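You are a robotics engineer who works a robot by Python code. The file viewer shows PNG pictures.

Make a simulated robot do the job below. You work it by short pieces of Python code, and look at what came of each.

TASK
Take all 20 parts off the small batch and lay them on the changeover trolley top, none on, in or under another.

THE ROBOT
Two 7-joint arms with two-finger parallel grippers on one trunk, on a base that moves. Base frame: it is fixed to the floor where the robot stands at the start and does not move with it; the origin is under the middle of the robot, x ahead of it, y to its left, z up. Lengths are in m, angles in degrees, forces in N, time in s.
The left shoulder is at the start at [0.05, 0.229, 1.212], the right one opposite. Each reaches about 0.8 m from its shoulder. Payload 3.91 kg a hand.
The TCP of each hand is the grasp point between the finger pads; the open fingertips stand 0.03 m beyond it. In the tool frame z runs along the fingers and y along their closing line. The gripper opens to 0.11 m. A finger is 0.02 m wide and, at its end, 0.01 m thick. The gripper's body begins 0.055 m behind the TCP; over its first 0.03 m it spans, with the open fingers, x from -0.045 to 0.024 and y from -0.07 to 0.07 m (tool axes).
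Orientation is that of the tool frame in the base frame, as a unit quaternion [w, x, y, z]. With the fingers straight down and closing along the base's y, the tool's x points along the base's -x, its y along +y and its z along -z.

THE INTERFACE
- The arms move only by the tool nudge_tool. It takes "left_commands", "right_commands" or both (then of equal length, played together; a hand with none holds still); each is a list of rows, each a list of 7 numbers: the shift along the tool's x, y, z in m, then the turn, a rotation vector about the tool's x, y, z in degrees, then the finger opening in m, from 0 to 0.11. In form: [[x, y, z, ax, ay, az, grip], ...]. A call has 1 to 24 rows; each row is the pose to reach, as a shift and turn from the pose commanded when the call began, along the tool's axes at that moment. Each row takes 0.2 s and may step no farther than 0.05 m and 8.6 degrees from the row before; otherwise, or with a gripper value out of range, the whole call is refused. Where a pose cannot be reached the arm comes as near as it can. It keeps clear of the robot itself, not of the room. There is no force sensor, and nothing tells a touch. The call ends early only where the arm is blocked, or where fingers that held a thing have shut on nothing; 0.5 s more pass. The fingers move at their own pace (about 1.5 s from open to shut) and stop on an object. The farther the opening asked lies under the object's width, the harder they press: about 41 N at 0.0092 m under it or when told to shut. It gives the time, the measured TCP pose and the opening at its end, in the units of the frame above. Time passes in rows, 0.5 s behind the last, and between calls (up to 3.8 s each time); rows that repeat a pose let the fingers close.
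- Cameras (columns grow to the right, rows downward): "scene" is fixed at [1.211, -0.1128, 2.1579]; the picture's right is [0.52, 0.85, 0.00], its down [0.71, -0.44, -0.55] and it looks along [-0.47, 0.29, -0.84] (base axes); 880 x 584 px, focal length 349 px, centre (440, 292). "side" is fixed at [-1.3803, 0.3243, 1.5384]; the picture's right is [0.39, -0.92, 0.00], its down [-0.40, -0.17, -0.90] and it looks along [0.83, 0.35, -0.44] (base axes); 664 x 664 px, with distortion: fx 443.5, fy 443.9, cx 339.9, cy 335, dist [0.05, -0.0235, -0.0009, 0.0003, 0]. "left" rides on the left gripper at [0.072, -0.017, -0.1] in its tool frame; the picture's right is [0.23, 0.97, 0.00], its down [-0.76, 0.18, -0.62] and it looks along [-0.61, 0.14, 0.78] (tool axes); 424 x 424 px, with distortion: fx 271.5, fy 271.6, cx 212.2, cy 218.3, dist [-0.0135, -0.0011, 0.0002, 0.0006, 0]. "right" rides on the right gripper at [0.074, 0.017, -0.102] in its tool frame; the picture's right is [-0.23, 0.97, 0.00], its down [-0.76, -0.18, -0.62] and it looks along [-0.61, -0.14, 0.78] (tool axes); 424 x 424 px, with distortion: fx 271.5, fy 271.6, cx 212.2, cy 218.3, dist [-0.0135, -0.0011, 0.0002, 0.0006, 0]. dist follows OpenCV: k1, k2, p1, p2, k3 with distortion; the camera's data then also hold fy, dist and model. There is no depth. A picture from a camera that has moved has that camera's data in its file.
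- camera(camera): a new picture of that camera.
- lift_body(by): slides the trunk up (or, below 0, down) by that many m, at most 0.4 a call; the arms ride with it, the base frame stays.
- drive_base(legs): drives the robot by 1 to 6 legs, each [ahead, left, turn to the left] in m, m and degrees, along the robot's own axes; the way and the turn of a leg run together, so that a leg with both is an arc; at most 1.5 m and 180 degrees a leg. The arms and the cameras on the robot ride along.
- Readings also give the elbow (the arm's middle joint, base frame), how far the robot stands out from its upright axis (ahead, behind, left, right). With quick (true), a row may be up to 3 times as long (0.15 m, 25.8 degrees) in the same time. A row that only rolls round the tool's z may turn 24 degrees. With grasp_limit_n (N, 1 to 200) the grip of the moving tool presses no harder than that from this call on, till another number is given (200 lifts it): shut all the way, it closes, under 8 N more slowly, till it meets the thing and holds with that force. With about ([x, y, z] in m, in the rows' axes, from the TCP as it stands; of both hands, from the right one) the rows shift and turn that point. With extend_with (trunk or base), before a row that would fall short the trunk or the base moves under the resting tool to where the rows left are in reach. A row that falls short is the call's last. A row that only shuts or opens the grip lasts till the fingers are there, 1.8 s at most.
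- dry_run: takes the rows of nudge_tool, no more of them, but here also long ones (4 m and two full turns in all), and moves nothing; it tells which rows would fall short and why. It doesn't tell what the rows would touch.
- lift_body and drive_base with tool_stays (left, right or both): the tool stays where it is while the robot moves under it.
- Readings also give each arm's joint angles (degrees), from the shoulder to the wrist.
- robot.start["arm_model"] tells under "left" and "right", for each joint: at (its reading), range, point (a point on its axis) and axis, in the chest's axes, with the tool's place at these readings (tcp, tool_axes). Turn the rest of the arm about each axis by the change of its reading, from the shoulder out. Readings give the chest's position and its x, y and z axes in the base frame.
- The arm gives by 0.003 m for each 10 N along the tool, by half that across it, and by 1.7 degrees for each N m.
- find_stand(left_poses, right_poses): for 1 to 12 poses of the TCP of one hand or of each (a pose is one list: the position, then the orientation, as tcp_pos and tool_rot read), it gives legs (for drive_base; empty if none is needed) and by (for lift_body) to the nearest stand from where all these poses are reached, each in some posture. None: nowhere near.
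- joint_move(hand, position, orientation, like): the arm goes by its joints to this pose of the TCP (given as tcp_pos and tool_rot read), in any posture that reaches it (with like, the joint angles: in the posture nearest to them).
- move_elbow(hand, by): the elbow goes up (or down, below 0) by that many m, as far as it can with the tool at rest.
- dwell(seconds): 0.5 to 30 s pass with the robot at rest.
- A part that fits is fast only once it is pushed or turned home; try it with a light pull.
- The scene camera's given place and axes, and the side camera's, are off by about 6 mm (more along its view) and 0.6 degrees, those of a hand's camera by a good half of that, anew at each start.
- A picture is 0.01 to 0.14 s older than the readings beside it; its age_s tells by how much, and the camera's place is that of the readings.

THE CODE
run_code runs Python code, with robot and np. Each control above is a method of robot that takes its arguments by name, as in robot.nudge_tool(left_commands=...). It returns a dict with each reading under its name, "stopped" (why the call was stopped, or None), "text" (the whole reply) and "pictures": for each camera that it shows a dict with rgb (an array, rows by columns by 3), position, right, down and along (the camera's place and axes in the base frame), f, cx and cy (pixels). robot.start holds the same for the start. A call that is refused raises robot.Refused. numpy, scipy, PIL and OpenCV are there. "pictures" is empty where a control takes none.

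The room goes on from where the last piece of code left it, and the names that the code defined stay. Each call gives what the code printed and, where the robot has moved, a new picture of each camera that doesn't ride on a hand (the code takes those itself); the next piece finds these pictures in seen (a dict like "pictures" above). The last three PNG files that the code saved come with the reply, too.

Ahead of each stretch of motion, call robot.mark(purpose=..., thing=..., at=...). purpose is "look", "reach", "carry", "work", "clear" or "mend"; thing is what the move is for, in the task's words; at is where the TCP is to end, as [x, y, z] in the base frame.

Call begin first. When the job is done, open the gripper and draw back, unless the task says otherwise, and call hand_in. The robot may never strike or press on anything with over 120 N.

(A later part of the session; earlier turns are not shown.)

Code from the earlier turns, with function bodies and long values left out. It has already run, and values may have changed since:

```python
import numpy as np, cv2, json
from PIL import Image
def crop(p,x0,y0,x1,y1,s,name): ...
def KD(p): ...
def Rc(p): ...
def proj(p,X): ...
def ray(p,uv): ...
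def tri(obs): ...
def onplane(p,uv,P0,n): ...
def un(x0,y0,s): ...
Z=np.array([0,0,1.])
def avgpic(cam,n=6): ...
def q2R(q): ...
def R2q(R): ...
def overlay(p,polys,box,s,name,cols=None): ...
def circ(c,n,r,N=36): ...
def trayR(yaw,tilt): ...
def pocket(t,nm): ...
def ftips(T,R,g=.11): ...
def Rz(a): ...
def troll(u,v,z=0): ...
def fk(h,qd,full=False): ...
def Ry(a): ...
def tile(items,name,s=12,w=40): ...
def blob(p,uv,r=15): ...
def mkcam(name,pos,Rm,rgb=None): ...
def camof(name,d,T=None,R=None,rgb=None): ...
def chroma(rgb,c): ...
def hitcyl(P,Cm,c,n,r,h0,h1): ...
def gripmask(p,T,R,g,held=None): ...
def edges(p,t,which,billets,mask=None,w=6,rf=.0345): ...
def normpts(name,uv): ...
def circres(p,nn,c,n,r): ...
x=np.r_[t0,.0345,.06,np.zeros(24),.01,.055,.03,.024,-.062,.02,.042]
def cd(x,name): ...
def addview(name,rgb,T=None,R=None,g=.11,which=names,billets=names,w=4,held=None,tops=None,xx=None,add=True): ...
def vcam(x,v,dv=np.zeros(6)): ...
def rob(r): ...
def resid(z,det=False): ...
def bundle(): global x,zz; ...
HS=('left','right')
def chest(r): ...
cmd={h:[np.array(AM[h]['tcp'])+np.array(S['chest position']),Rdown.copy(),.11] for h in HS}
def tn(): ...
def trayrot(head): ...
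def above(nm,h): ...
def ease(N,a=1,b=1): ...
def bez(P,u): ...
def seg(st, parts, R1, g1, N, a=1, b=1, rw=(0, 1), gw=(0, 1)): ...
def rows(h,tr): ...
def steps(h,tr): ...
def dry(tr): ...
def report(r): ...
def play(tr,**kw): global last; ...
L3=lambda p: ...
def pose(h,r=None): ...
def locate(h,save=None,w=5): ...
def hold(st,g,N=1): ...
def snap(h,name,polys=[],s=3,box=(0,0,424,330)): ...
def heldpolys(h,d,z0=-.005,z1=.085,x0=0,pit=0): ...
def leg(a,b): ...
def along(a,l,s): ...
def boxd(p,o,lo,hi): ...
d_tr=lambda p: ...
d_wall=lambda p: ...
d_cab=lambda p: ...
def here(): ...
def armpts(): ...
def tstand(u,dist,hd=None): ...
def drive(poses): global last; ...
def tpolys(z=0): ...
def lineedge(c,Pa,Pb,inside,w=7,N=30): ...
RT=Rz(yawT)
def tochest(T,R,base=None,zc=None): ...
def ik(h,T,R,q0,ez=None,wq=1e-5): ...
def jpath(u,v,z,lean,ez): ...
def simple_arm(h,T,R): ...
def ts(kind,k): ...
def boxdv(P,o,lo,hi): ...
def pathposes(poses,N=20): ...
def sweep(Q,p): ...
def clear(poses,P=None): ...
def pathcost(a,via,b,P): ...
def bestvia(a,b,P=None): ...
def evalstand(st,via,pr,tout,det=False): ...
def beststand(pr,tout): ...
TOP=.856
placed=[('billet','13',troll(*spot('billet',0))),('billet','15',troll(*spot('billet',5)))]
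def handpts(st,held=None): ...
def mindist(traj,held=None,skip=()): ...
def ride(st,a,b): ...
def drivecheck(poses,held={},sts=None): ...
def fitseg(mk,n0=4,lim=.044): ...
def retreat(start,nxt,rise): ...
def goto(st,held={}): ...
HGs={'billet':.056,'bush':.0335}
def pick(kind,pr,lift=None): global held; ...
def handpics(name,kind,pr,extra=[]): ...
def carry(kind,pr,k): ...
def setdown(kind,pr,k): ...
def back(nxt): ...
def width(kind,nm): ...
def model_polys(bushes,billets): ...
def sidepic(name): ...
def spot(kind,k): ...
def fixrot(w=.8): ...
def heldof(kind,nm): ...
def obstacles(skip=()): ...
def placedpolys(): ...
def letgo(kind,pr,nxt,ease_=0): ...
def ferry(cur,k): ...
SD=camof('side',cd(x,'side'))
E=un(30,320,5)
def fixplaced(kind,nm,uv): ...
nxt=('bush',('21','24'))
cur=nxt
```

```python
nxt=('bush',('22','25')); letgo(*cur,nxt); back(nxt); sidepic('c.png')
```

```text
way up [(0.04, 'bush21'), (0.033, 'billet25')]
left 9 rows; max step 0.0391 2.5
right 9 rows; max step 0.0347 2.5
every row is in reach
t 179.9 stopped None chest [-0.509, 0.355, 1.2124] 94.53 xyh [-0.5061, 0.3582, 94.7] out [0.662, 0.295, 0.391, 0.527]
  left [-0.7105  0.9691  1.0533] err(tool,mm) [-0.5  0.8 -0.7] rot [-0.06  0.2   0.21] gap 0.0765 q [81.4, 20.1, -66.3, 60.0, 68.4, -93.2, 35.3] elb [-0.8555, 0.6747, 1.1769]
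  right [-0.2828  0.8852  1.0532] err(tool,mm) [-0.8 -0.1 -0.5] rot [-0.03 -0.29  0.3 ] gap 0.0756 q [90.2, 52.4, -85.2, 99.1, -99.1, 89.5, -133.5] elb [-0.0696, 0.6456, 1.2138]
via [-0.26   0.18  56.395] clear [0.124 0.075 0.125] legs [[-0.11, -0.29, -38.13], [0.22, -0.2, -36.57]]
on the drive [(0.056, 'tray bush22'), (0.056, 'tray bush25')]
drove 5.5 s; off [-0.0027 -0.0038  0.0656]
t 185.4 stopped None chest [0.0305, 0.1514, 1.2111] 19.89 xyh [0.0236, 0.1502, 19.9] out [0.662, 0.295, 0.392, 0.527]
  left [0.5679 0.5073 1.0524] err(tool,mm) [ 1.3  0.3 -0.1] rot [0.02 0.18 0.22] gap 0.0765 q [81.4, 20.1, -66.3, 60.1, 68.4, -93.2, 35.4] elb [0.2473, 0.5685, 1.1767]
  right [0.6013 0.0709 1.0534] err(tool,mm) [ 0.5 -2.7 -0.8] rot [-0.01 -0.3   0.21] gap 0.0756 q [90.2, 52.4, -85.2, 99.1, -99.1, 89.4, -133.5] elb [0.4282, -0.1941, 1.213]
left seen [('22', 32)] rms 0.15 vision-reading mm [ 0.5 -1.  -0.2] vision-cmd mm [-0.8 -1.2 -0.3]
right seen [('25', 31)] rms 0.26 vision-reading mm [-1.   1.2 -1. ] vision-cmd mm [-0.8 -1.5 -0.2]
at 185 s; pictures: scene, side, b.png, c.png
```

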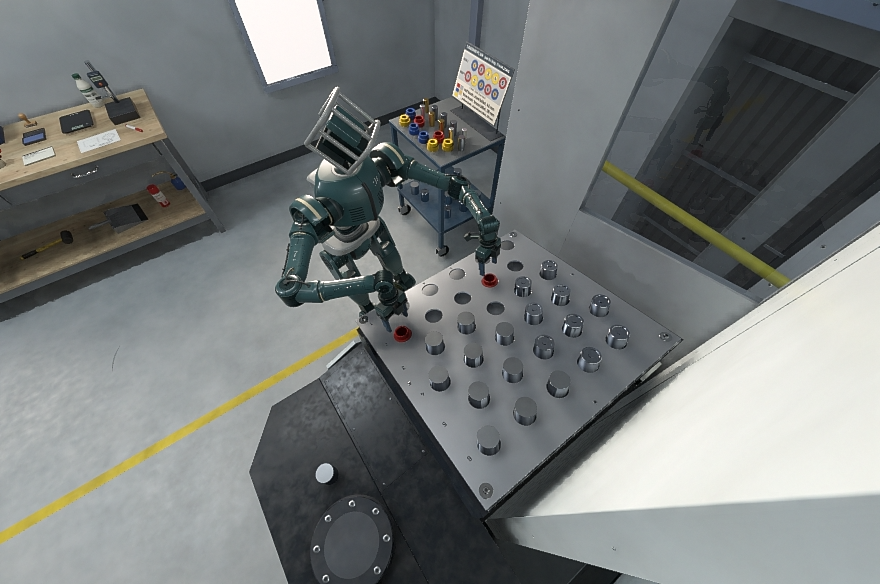

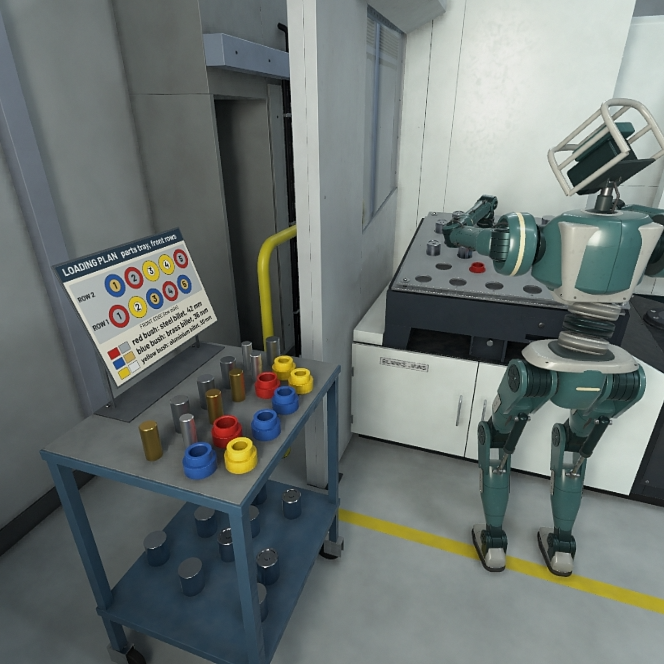

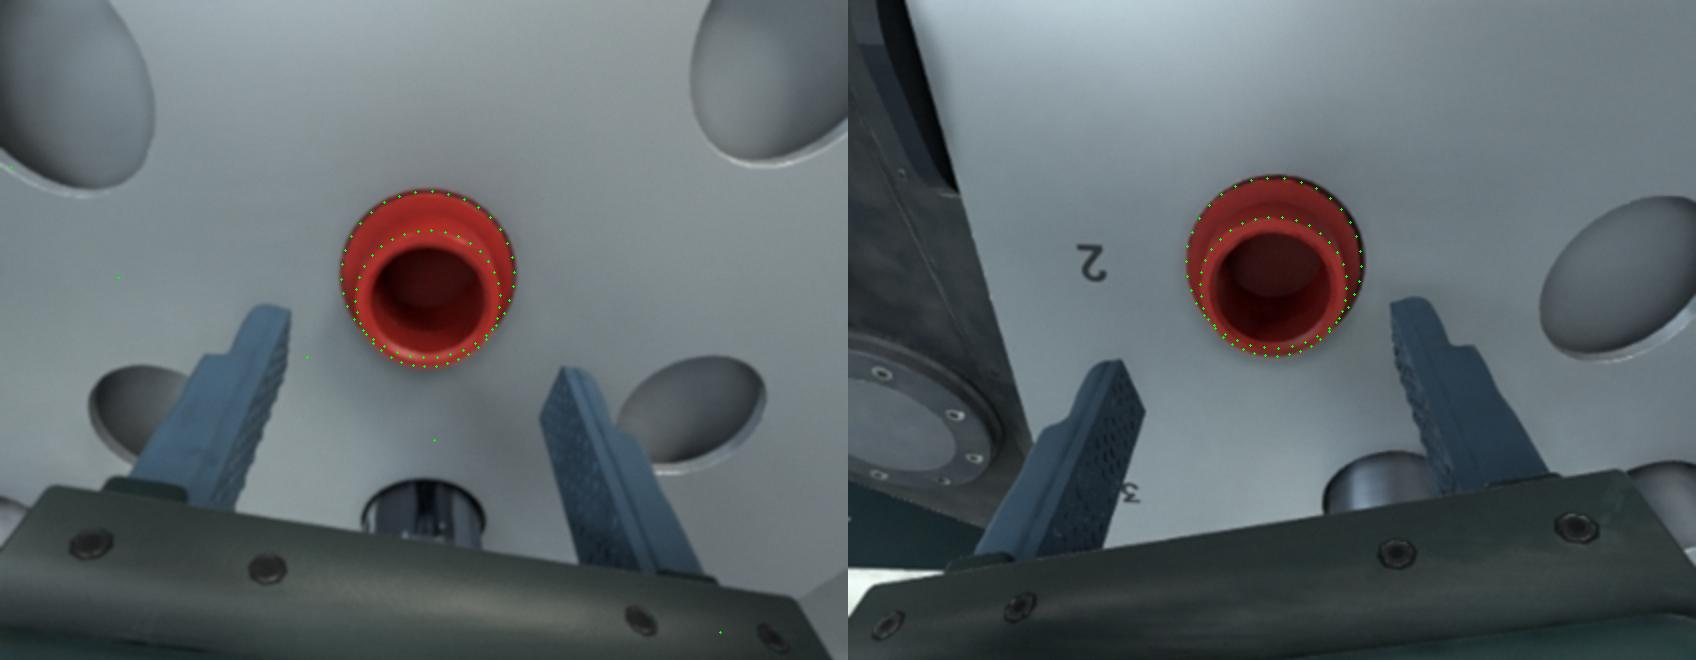

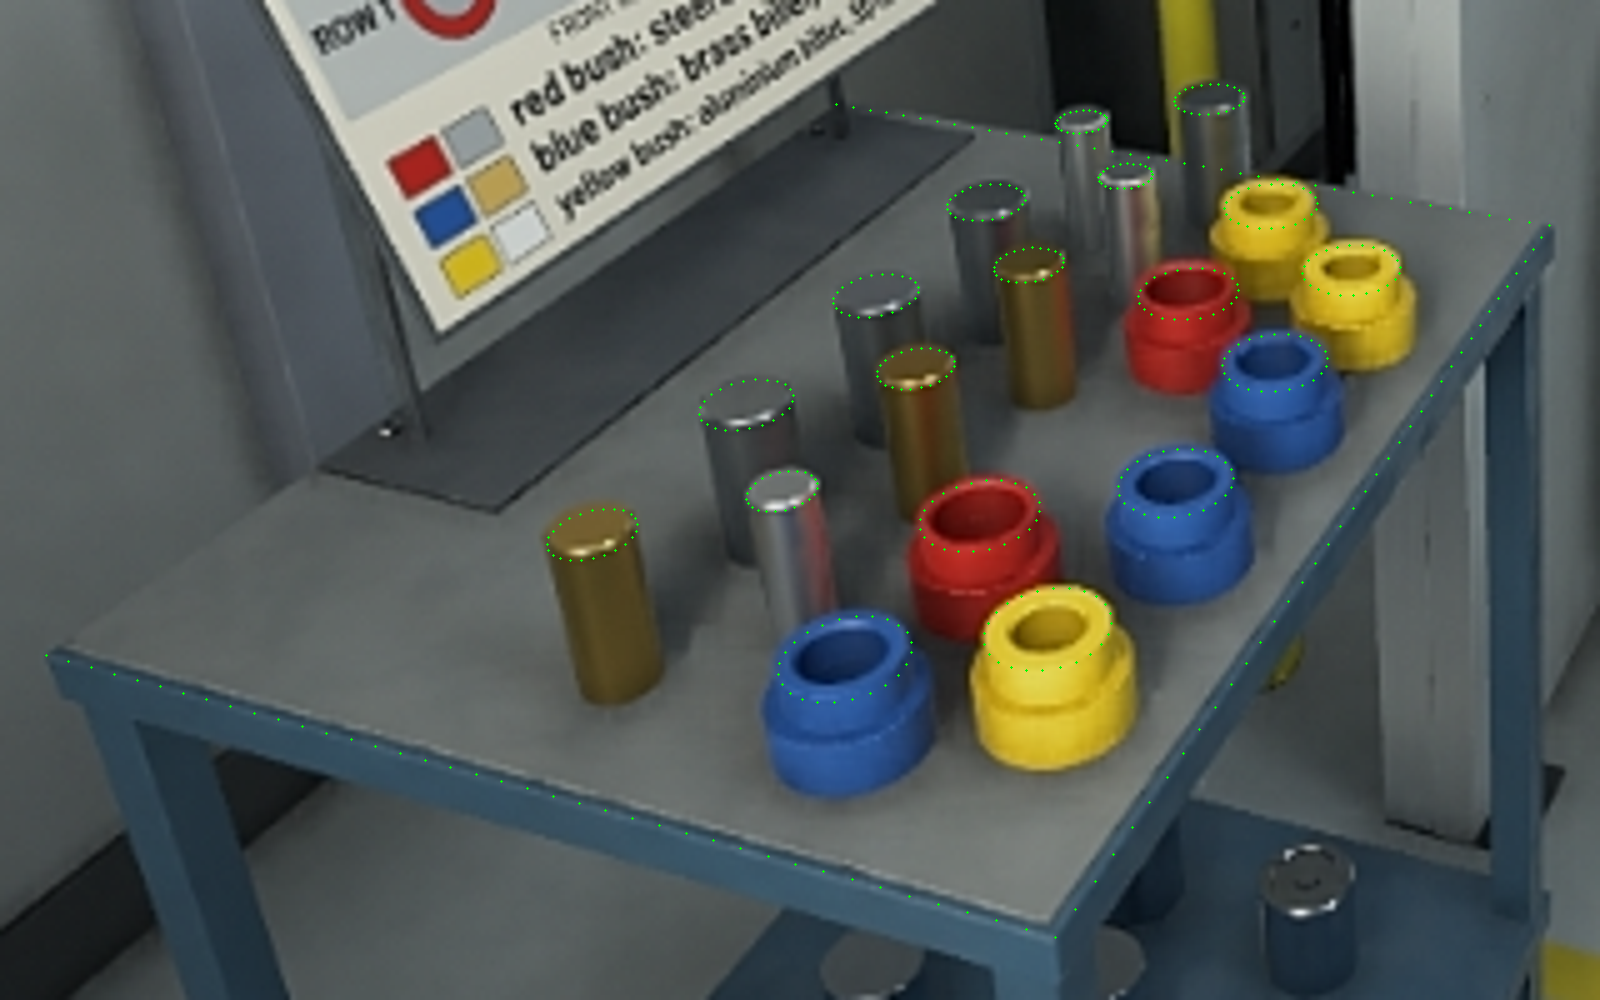

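```python
cur=nxt; ferry(cur,4)
```

```text
left seen [('22', 32)] rms 0.14 vision-reading mm [ 0.5 -1.  -0.2] vision-cmd mm [-0.8 -1.2 -0.3]
left way in (0.011, 'tray bush22')
right seen [('25', 31)] rms 0.27 vision-reading mm [-1.   1.2 -1. ] vision-cmd mm [-0.7 -1.5 -0.2]
right way in (0.011, 'tray bush25')
left 11 rows; max step 0.023 0.0
right 11 rows; max step 0.023 0.1
every row is in reach
t 189.3 stopped None chest [0.0308, 0.1514, 1.2112] 19.88 xyh [0.0239, 0.1501, 19.9] out [0.663, 0.295, 0.392, 0.524]
  left [0.5685 0.5109 1.0754] err(tool,mm) [-0.8  0.4 -2.2] rot [-0.11  0.15  0.12] gap 0.0528 q [83.5, 20.1, -65.7, 59.3, 69.3, -95.2, 34.7] elb [0.2466, 0.5683, 1.186]
  right [0.5982 0.0773 1.0721] err(tool,mm) [1.2 1.4 0.7] rot [ 0.07 -0.17  0.2 ] gap 0.0529 q [91.5, 51.3, -83.4, 98.6, -98.0, 92.3, -133.1] elb [0.4283, -0.1937, 1.2183]
via [-0.25   0.175 57.354] clear [0.12  0.078 0.125] legs [[-0.21, 0.2, 37.48], [0.13, 0.27, 36.8]]
on the drive [(0.061, 'billet21'), (0.072, 'big35')]
drove 5.0 s; off [-0.0002 -0.0023  0.1683]
t 194.3 stopped None chest [-0.4776, 0.3593, 1.211] 94.32 xyh [-0.4802, 0.3598, 94.4] out [0.662, 0.295, 0.391, 0.525]
  left [-0.6805  0.976   1.0743] err(tool,mm) [-2.8  1.1 -0.7] rot [-0.17  0.26  0.19] gap 0.0528 q [83.5, 20.1, -65.7, 59.3, 69.3, -95.2, 34.7] elb [-0.8203, 0.6836, 1.1896]
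  right [-0.2532  0.8907  1.073 ] err(tool,mm) [-3.4  0.2  0.8] rot [-0.06 -0.3   0.27] gap 0.0529 q [91.5, 51.4, -83.4, 98.6, -98.0, 92.3, -133.2] elb [-0.0384, 0.6539, 1.2178]
way down 0.05 [(0.018, 'billet21'), (0.021, 'bush24')]
left 8 rows; max step 0.0414 3.2
right 8 rows; max step 0.0405 3.2
every row is in reach
t 196.3 stopped None chest [-0.479, 0.361, 1.2133] 94.34 xyh [-0.4805, 0.3599, 94.4] out [0.603, 0.295, 0.364, 0.468]
  left [-0.6074  0.9069  0.9229] err(tool,mm) [-0.3  1.8 -1.9] rot [-0.25  0.07  0.35] gap 0.0528 q [69.0, 15.3, -72.2, 65.8, 66.5, -92.3, 46.7] elb [-0.7946, 0.6752, 1.1099]
  right [-0.3434  0.8539  0.9226] err(tool,mm) [-2.3  2.3 -1.6] rot [ 0.17 -0.32  0.18] gap 0.0529 q [76.4, 38.6, -89.4, 93.9, -101.4, 82.8, -123.8] elb [-0.0944, 0.6877, 1.1497]
stopped above aim by mm [1.9 1.6]
at 196 s; pictures: scene, side, a.png, b.png
```

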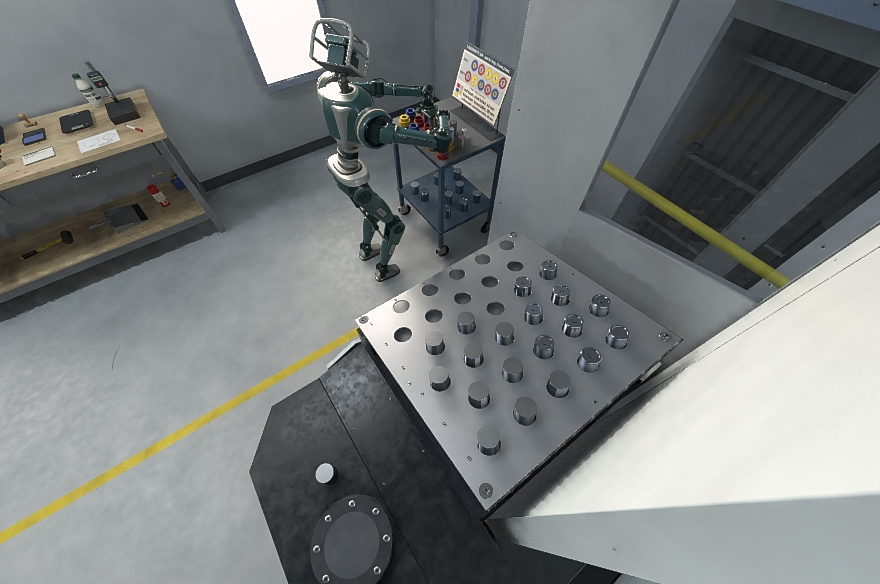

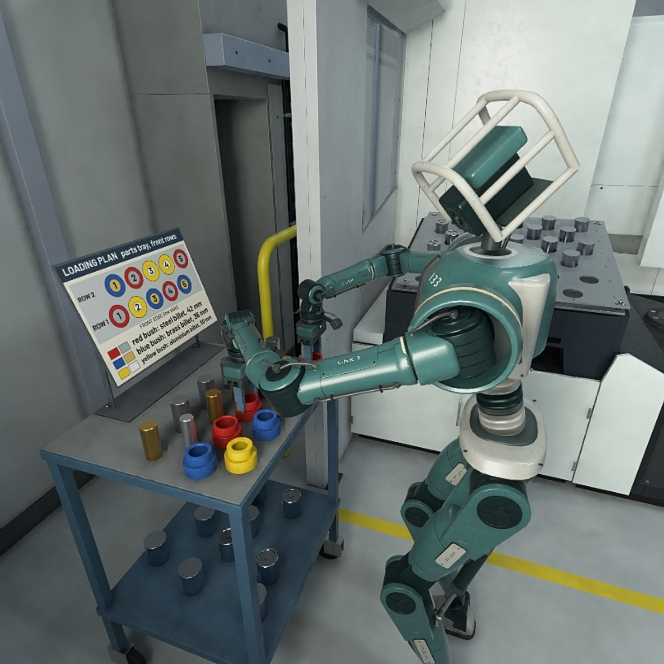

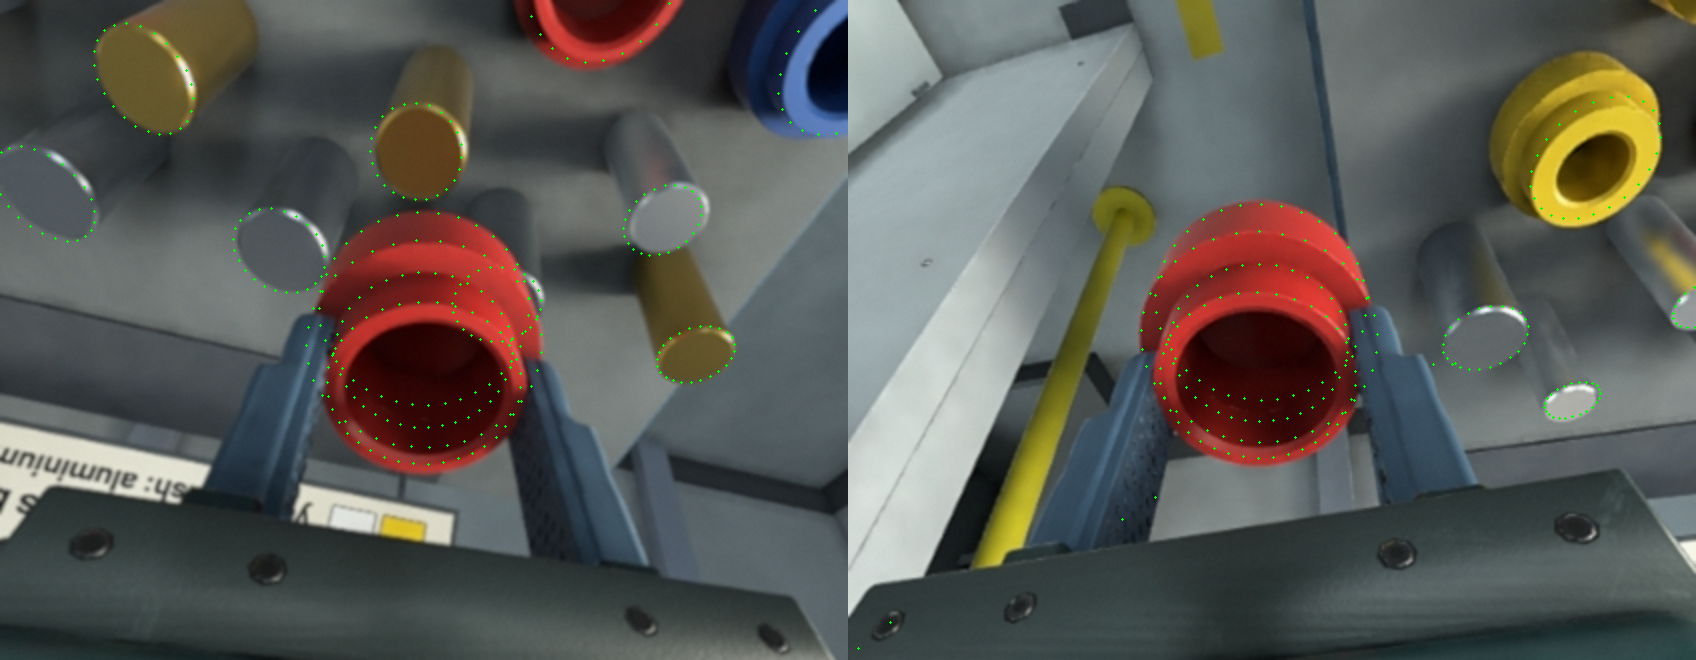

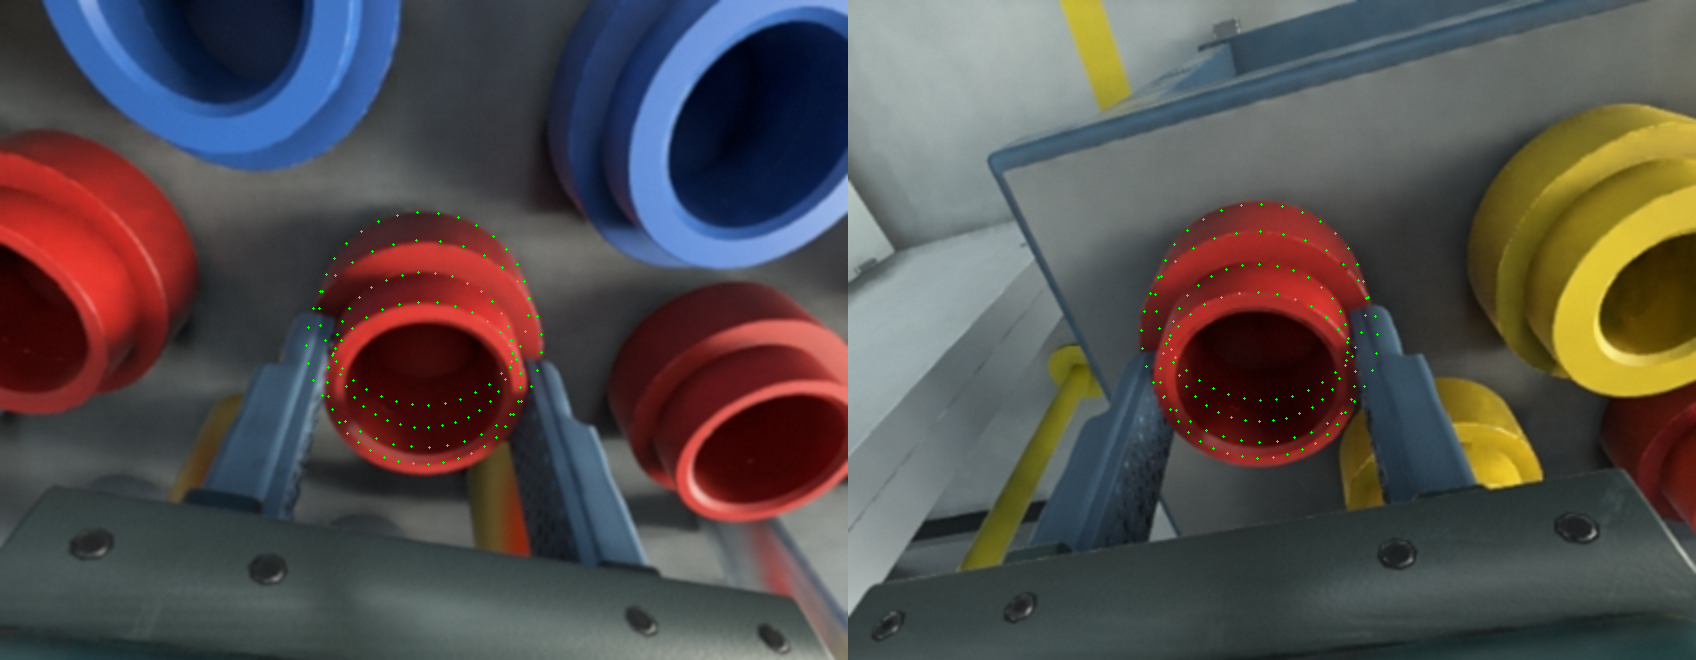

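```python
o={h:hold(cmd[h],.076) for h in HS}; V=RT[:,1]
def mk(h,N):
    P=o[h][-1][0]; b=.13 if h=='left' else .06
    return seg(o[h][-1],[[P+[0,0,.06]],[P+[0,0,.15],P+[0,0,.19]-b*V]],cmd[h][1],.11,N,gw=(.35,1))
t=fitseg(mk,7); tr={h:o[h]+t[h] for h in HS}; print([mindist(t[h]) for h in HS])
r=dry(tr); assert r['text'].startswith('every row')
robot.mark(purpose='clear',thing='last two bushes on the changeover trolley top',at=L3(tr['left'][-1][0]))
r=play(tr)
ims=[]
for h in HS:
    p,_=avgpic(h,1); T,R=pose(h); ims.append(overlay(camof(h,cd(x,h),T,R,p['rgb']),placedpolys(),(0,0,424,330),2,None))
Image.fromarray(np.hstack(ims)).save('a.png')
p,_=avgpic('scene',2); crop(p,340,70,700,480,3,'b.png'); sidepic('c.png'); print(len(placed))
```

```text
[(0.013, 'bush22'), (0.011, 'bush25')]
left 9 rows; max step 0.0411 0.0
right 9 rows; max step 0.0335 0.0
every row is in reach
t 199.6 stopped None chest [-0.4793, 0.3621, 1.2125] 94.34 xyh [-0.4805, 0.36, 94.4] out [0.471, 0.295, 0.424, 0.496]
  left [-0.5961  0.7786  1.1125] err(tool,mm) [-1.5 -0.2 -1.5] rot [-0.09  0.24  0.18] gap 0.1096 q [94.8, 29.2, -79.4, 102.5, 97.2, -101.9, 74.2] elb [-0.8646, 0.6636, 1.2376]
  right [-0.3381  0.7931  1.1102] err(tool,mm) [-1.3  1.5  0.8] rot [ 0.1  -0.4   0.18] gap 0.1096 q [93.6, 44.4, -78.0, 109.7, -82.9, 102.7, -113.4] elb [-0.069, 0.6745, 1.2321]
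20
at 200 s; pictures: scene, side, a.png, b.png, c.png
```

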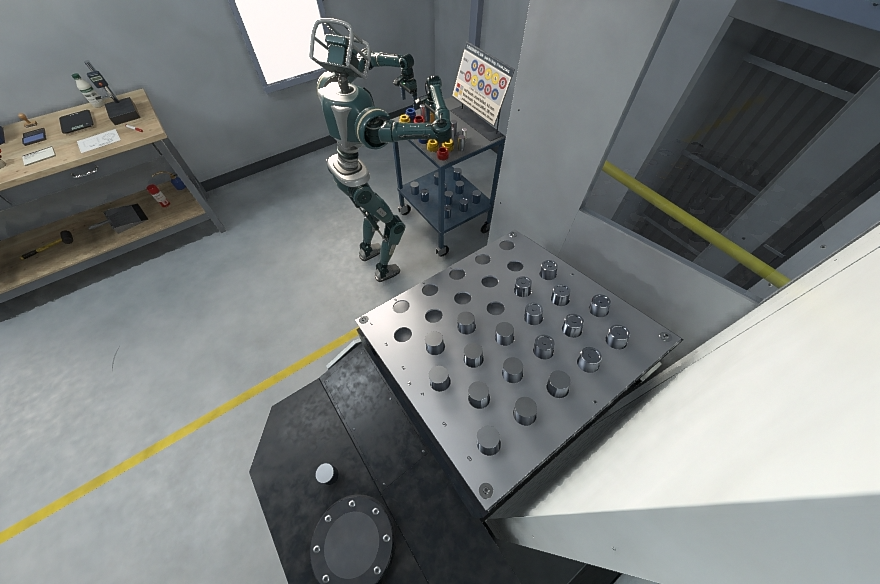

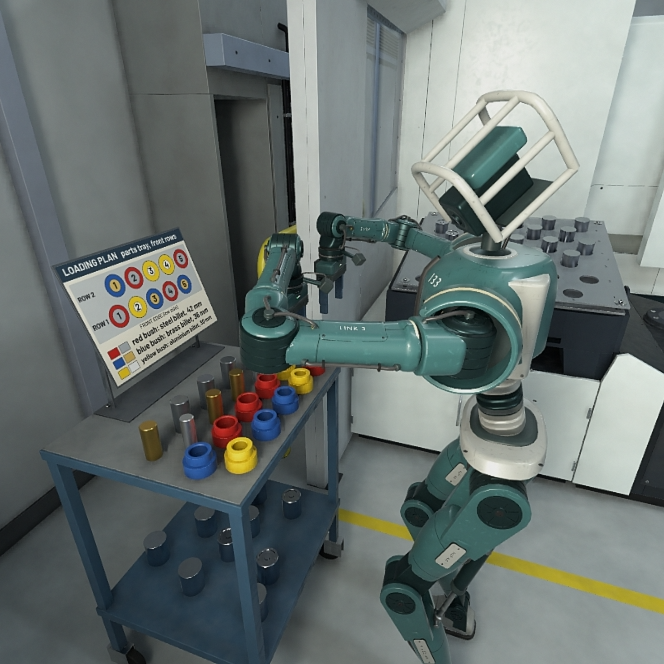

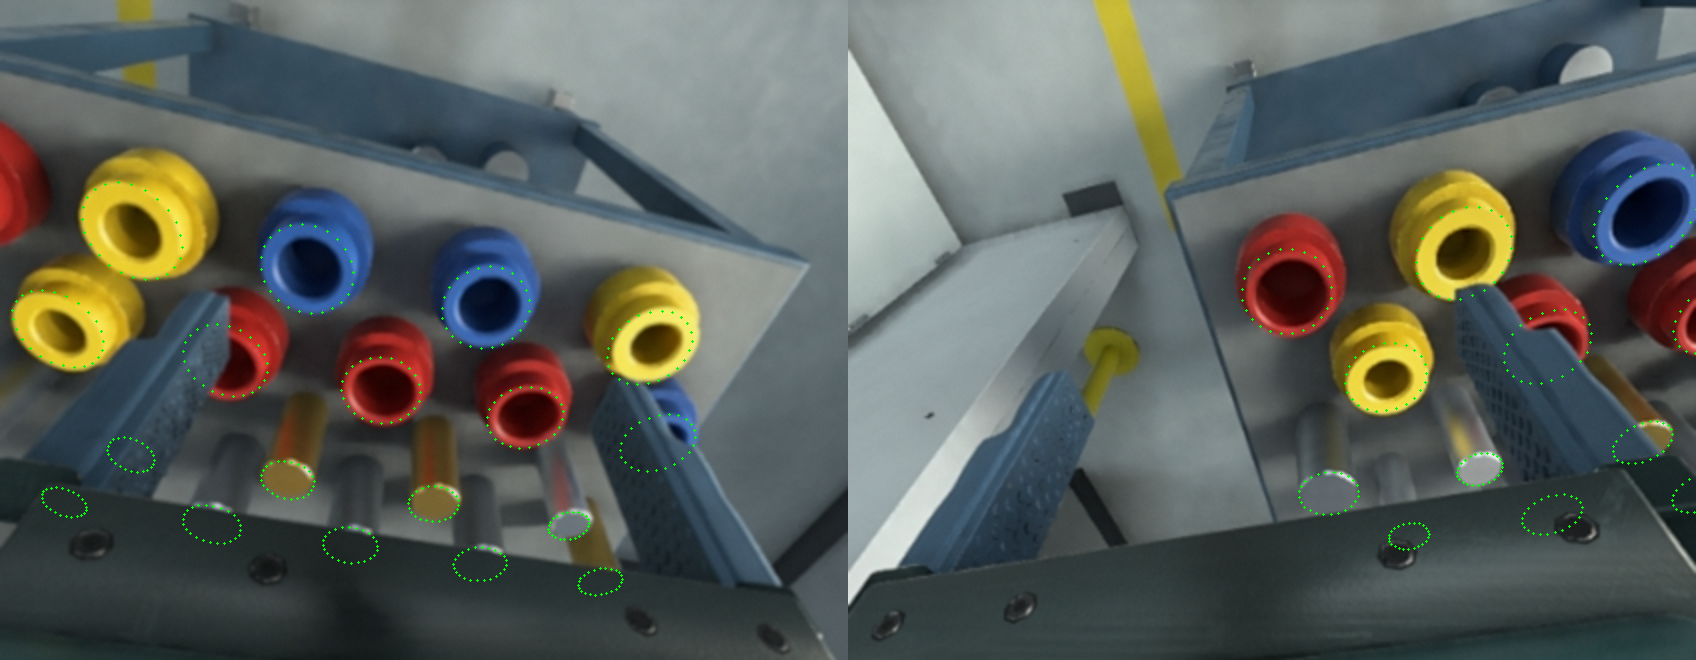

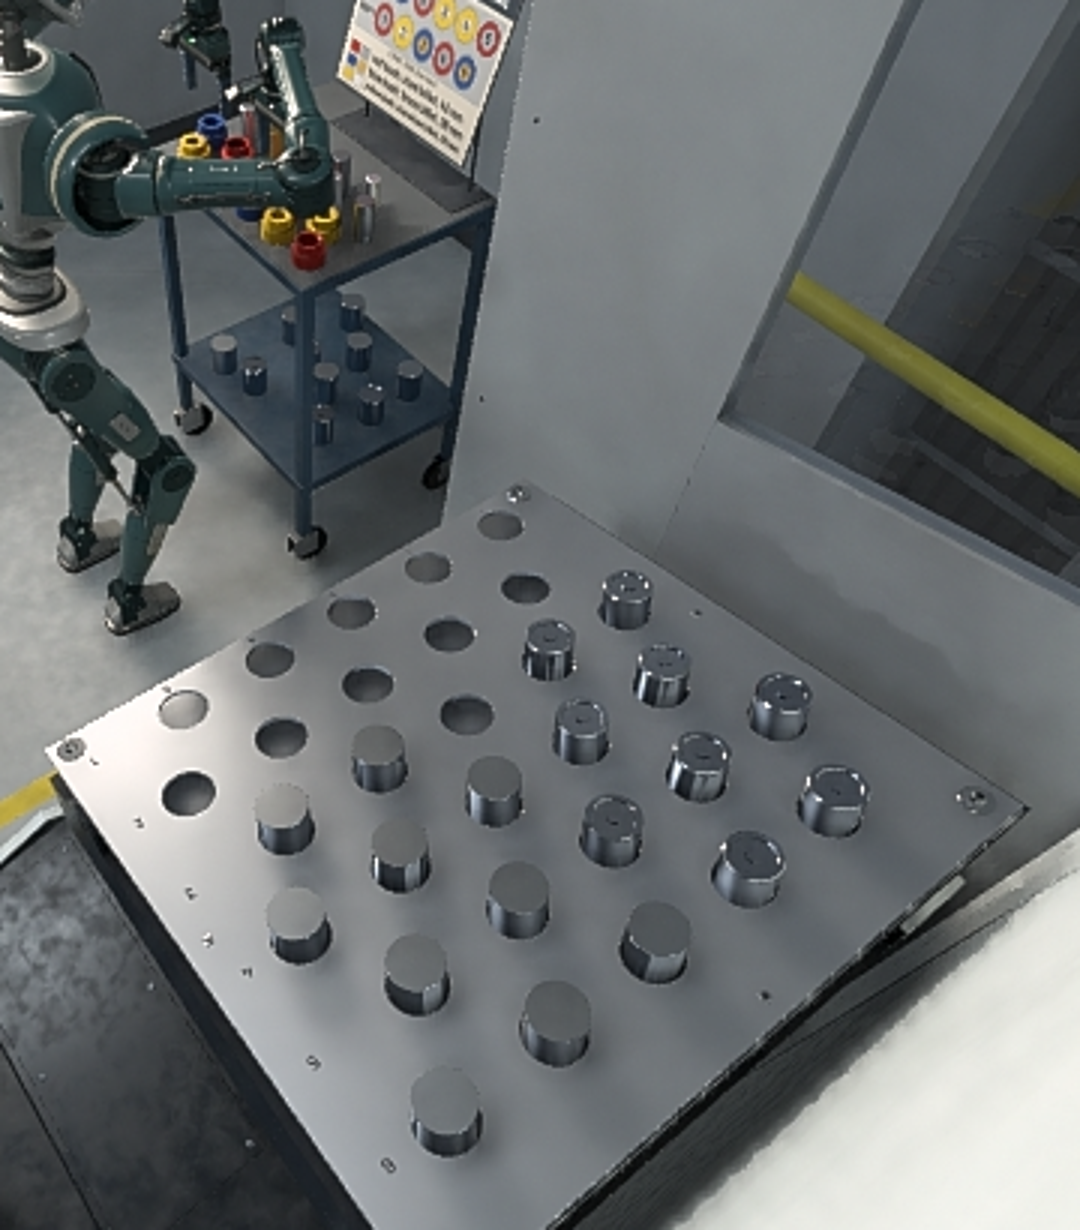

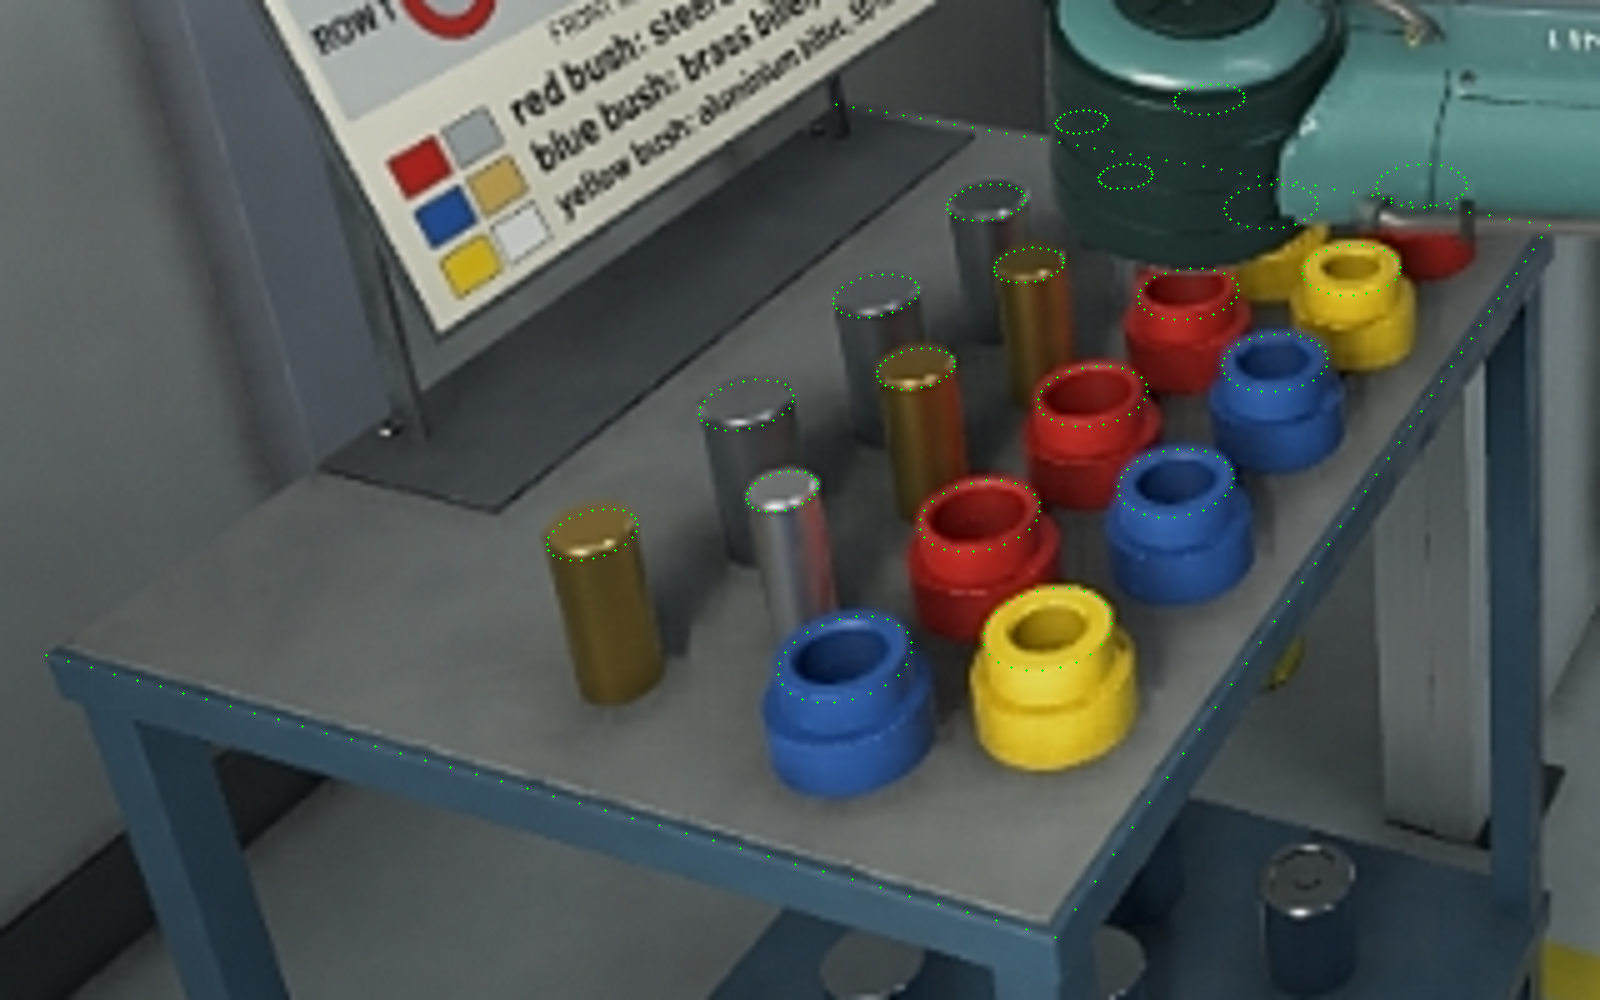

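Request:
hand_in()

```text
Handed in.
```

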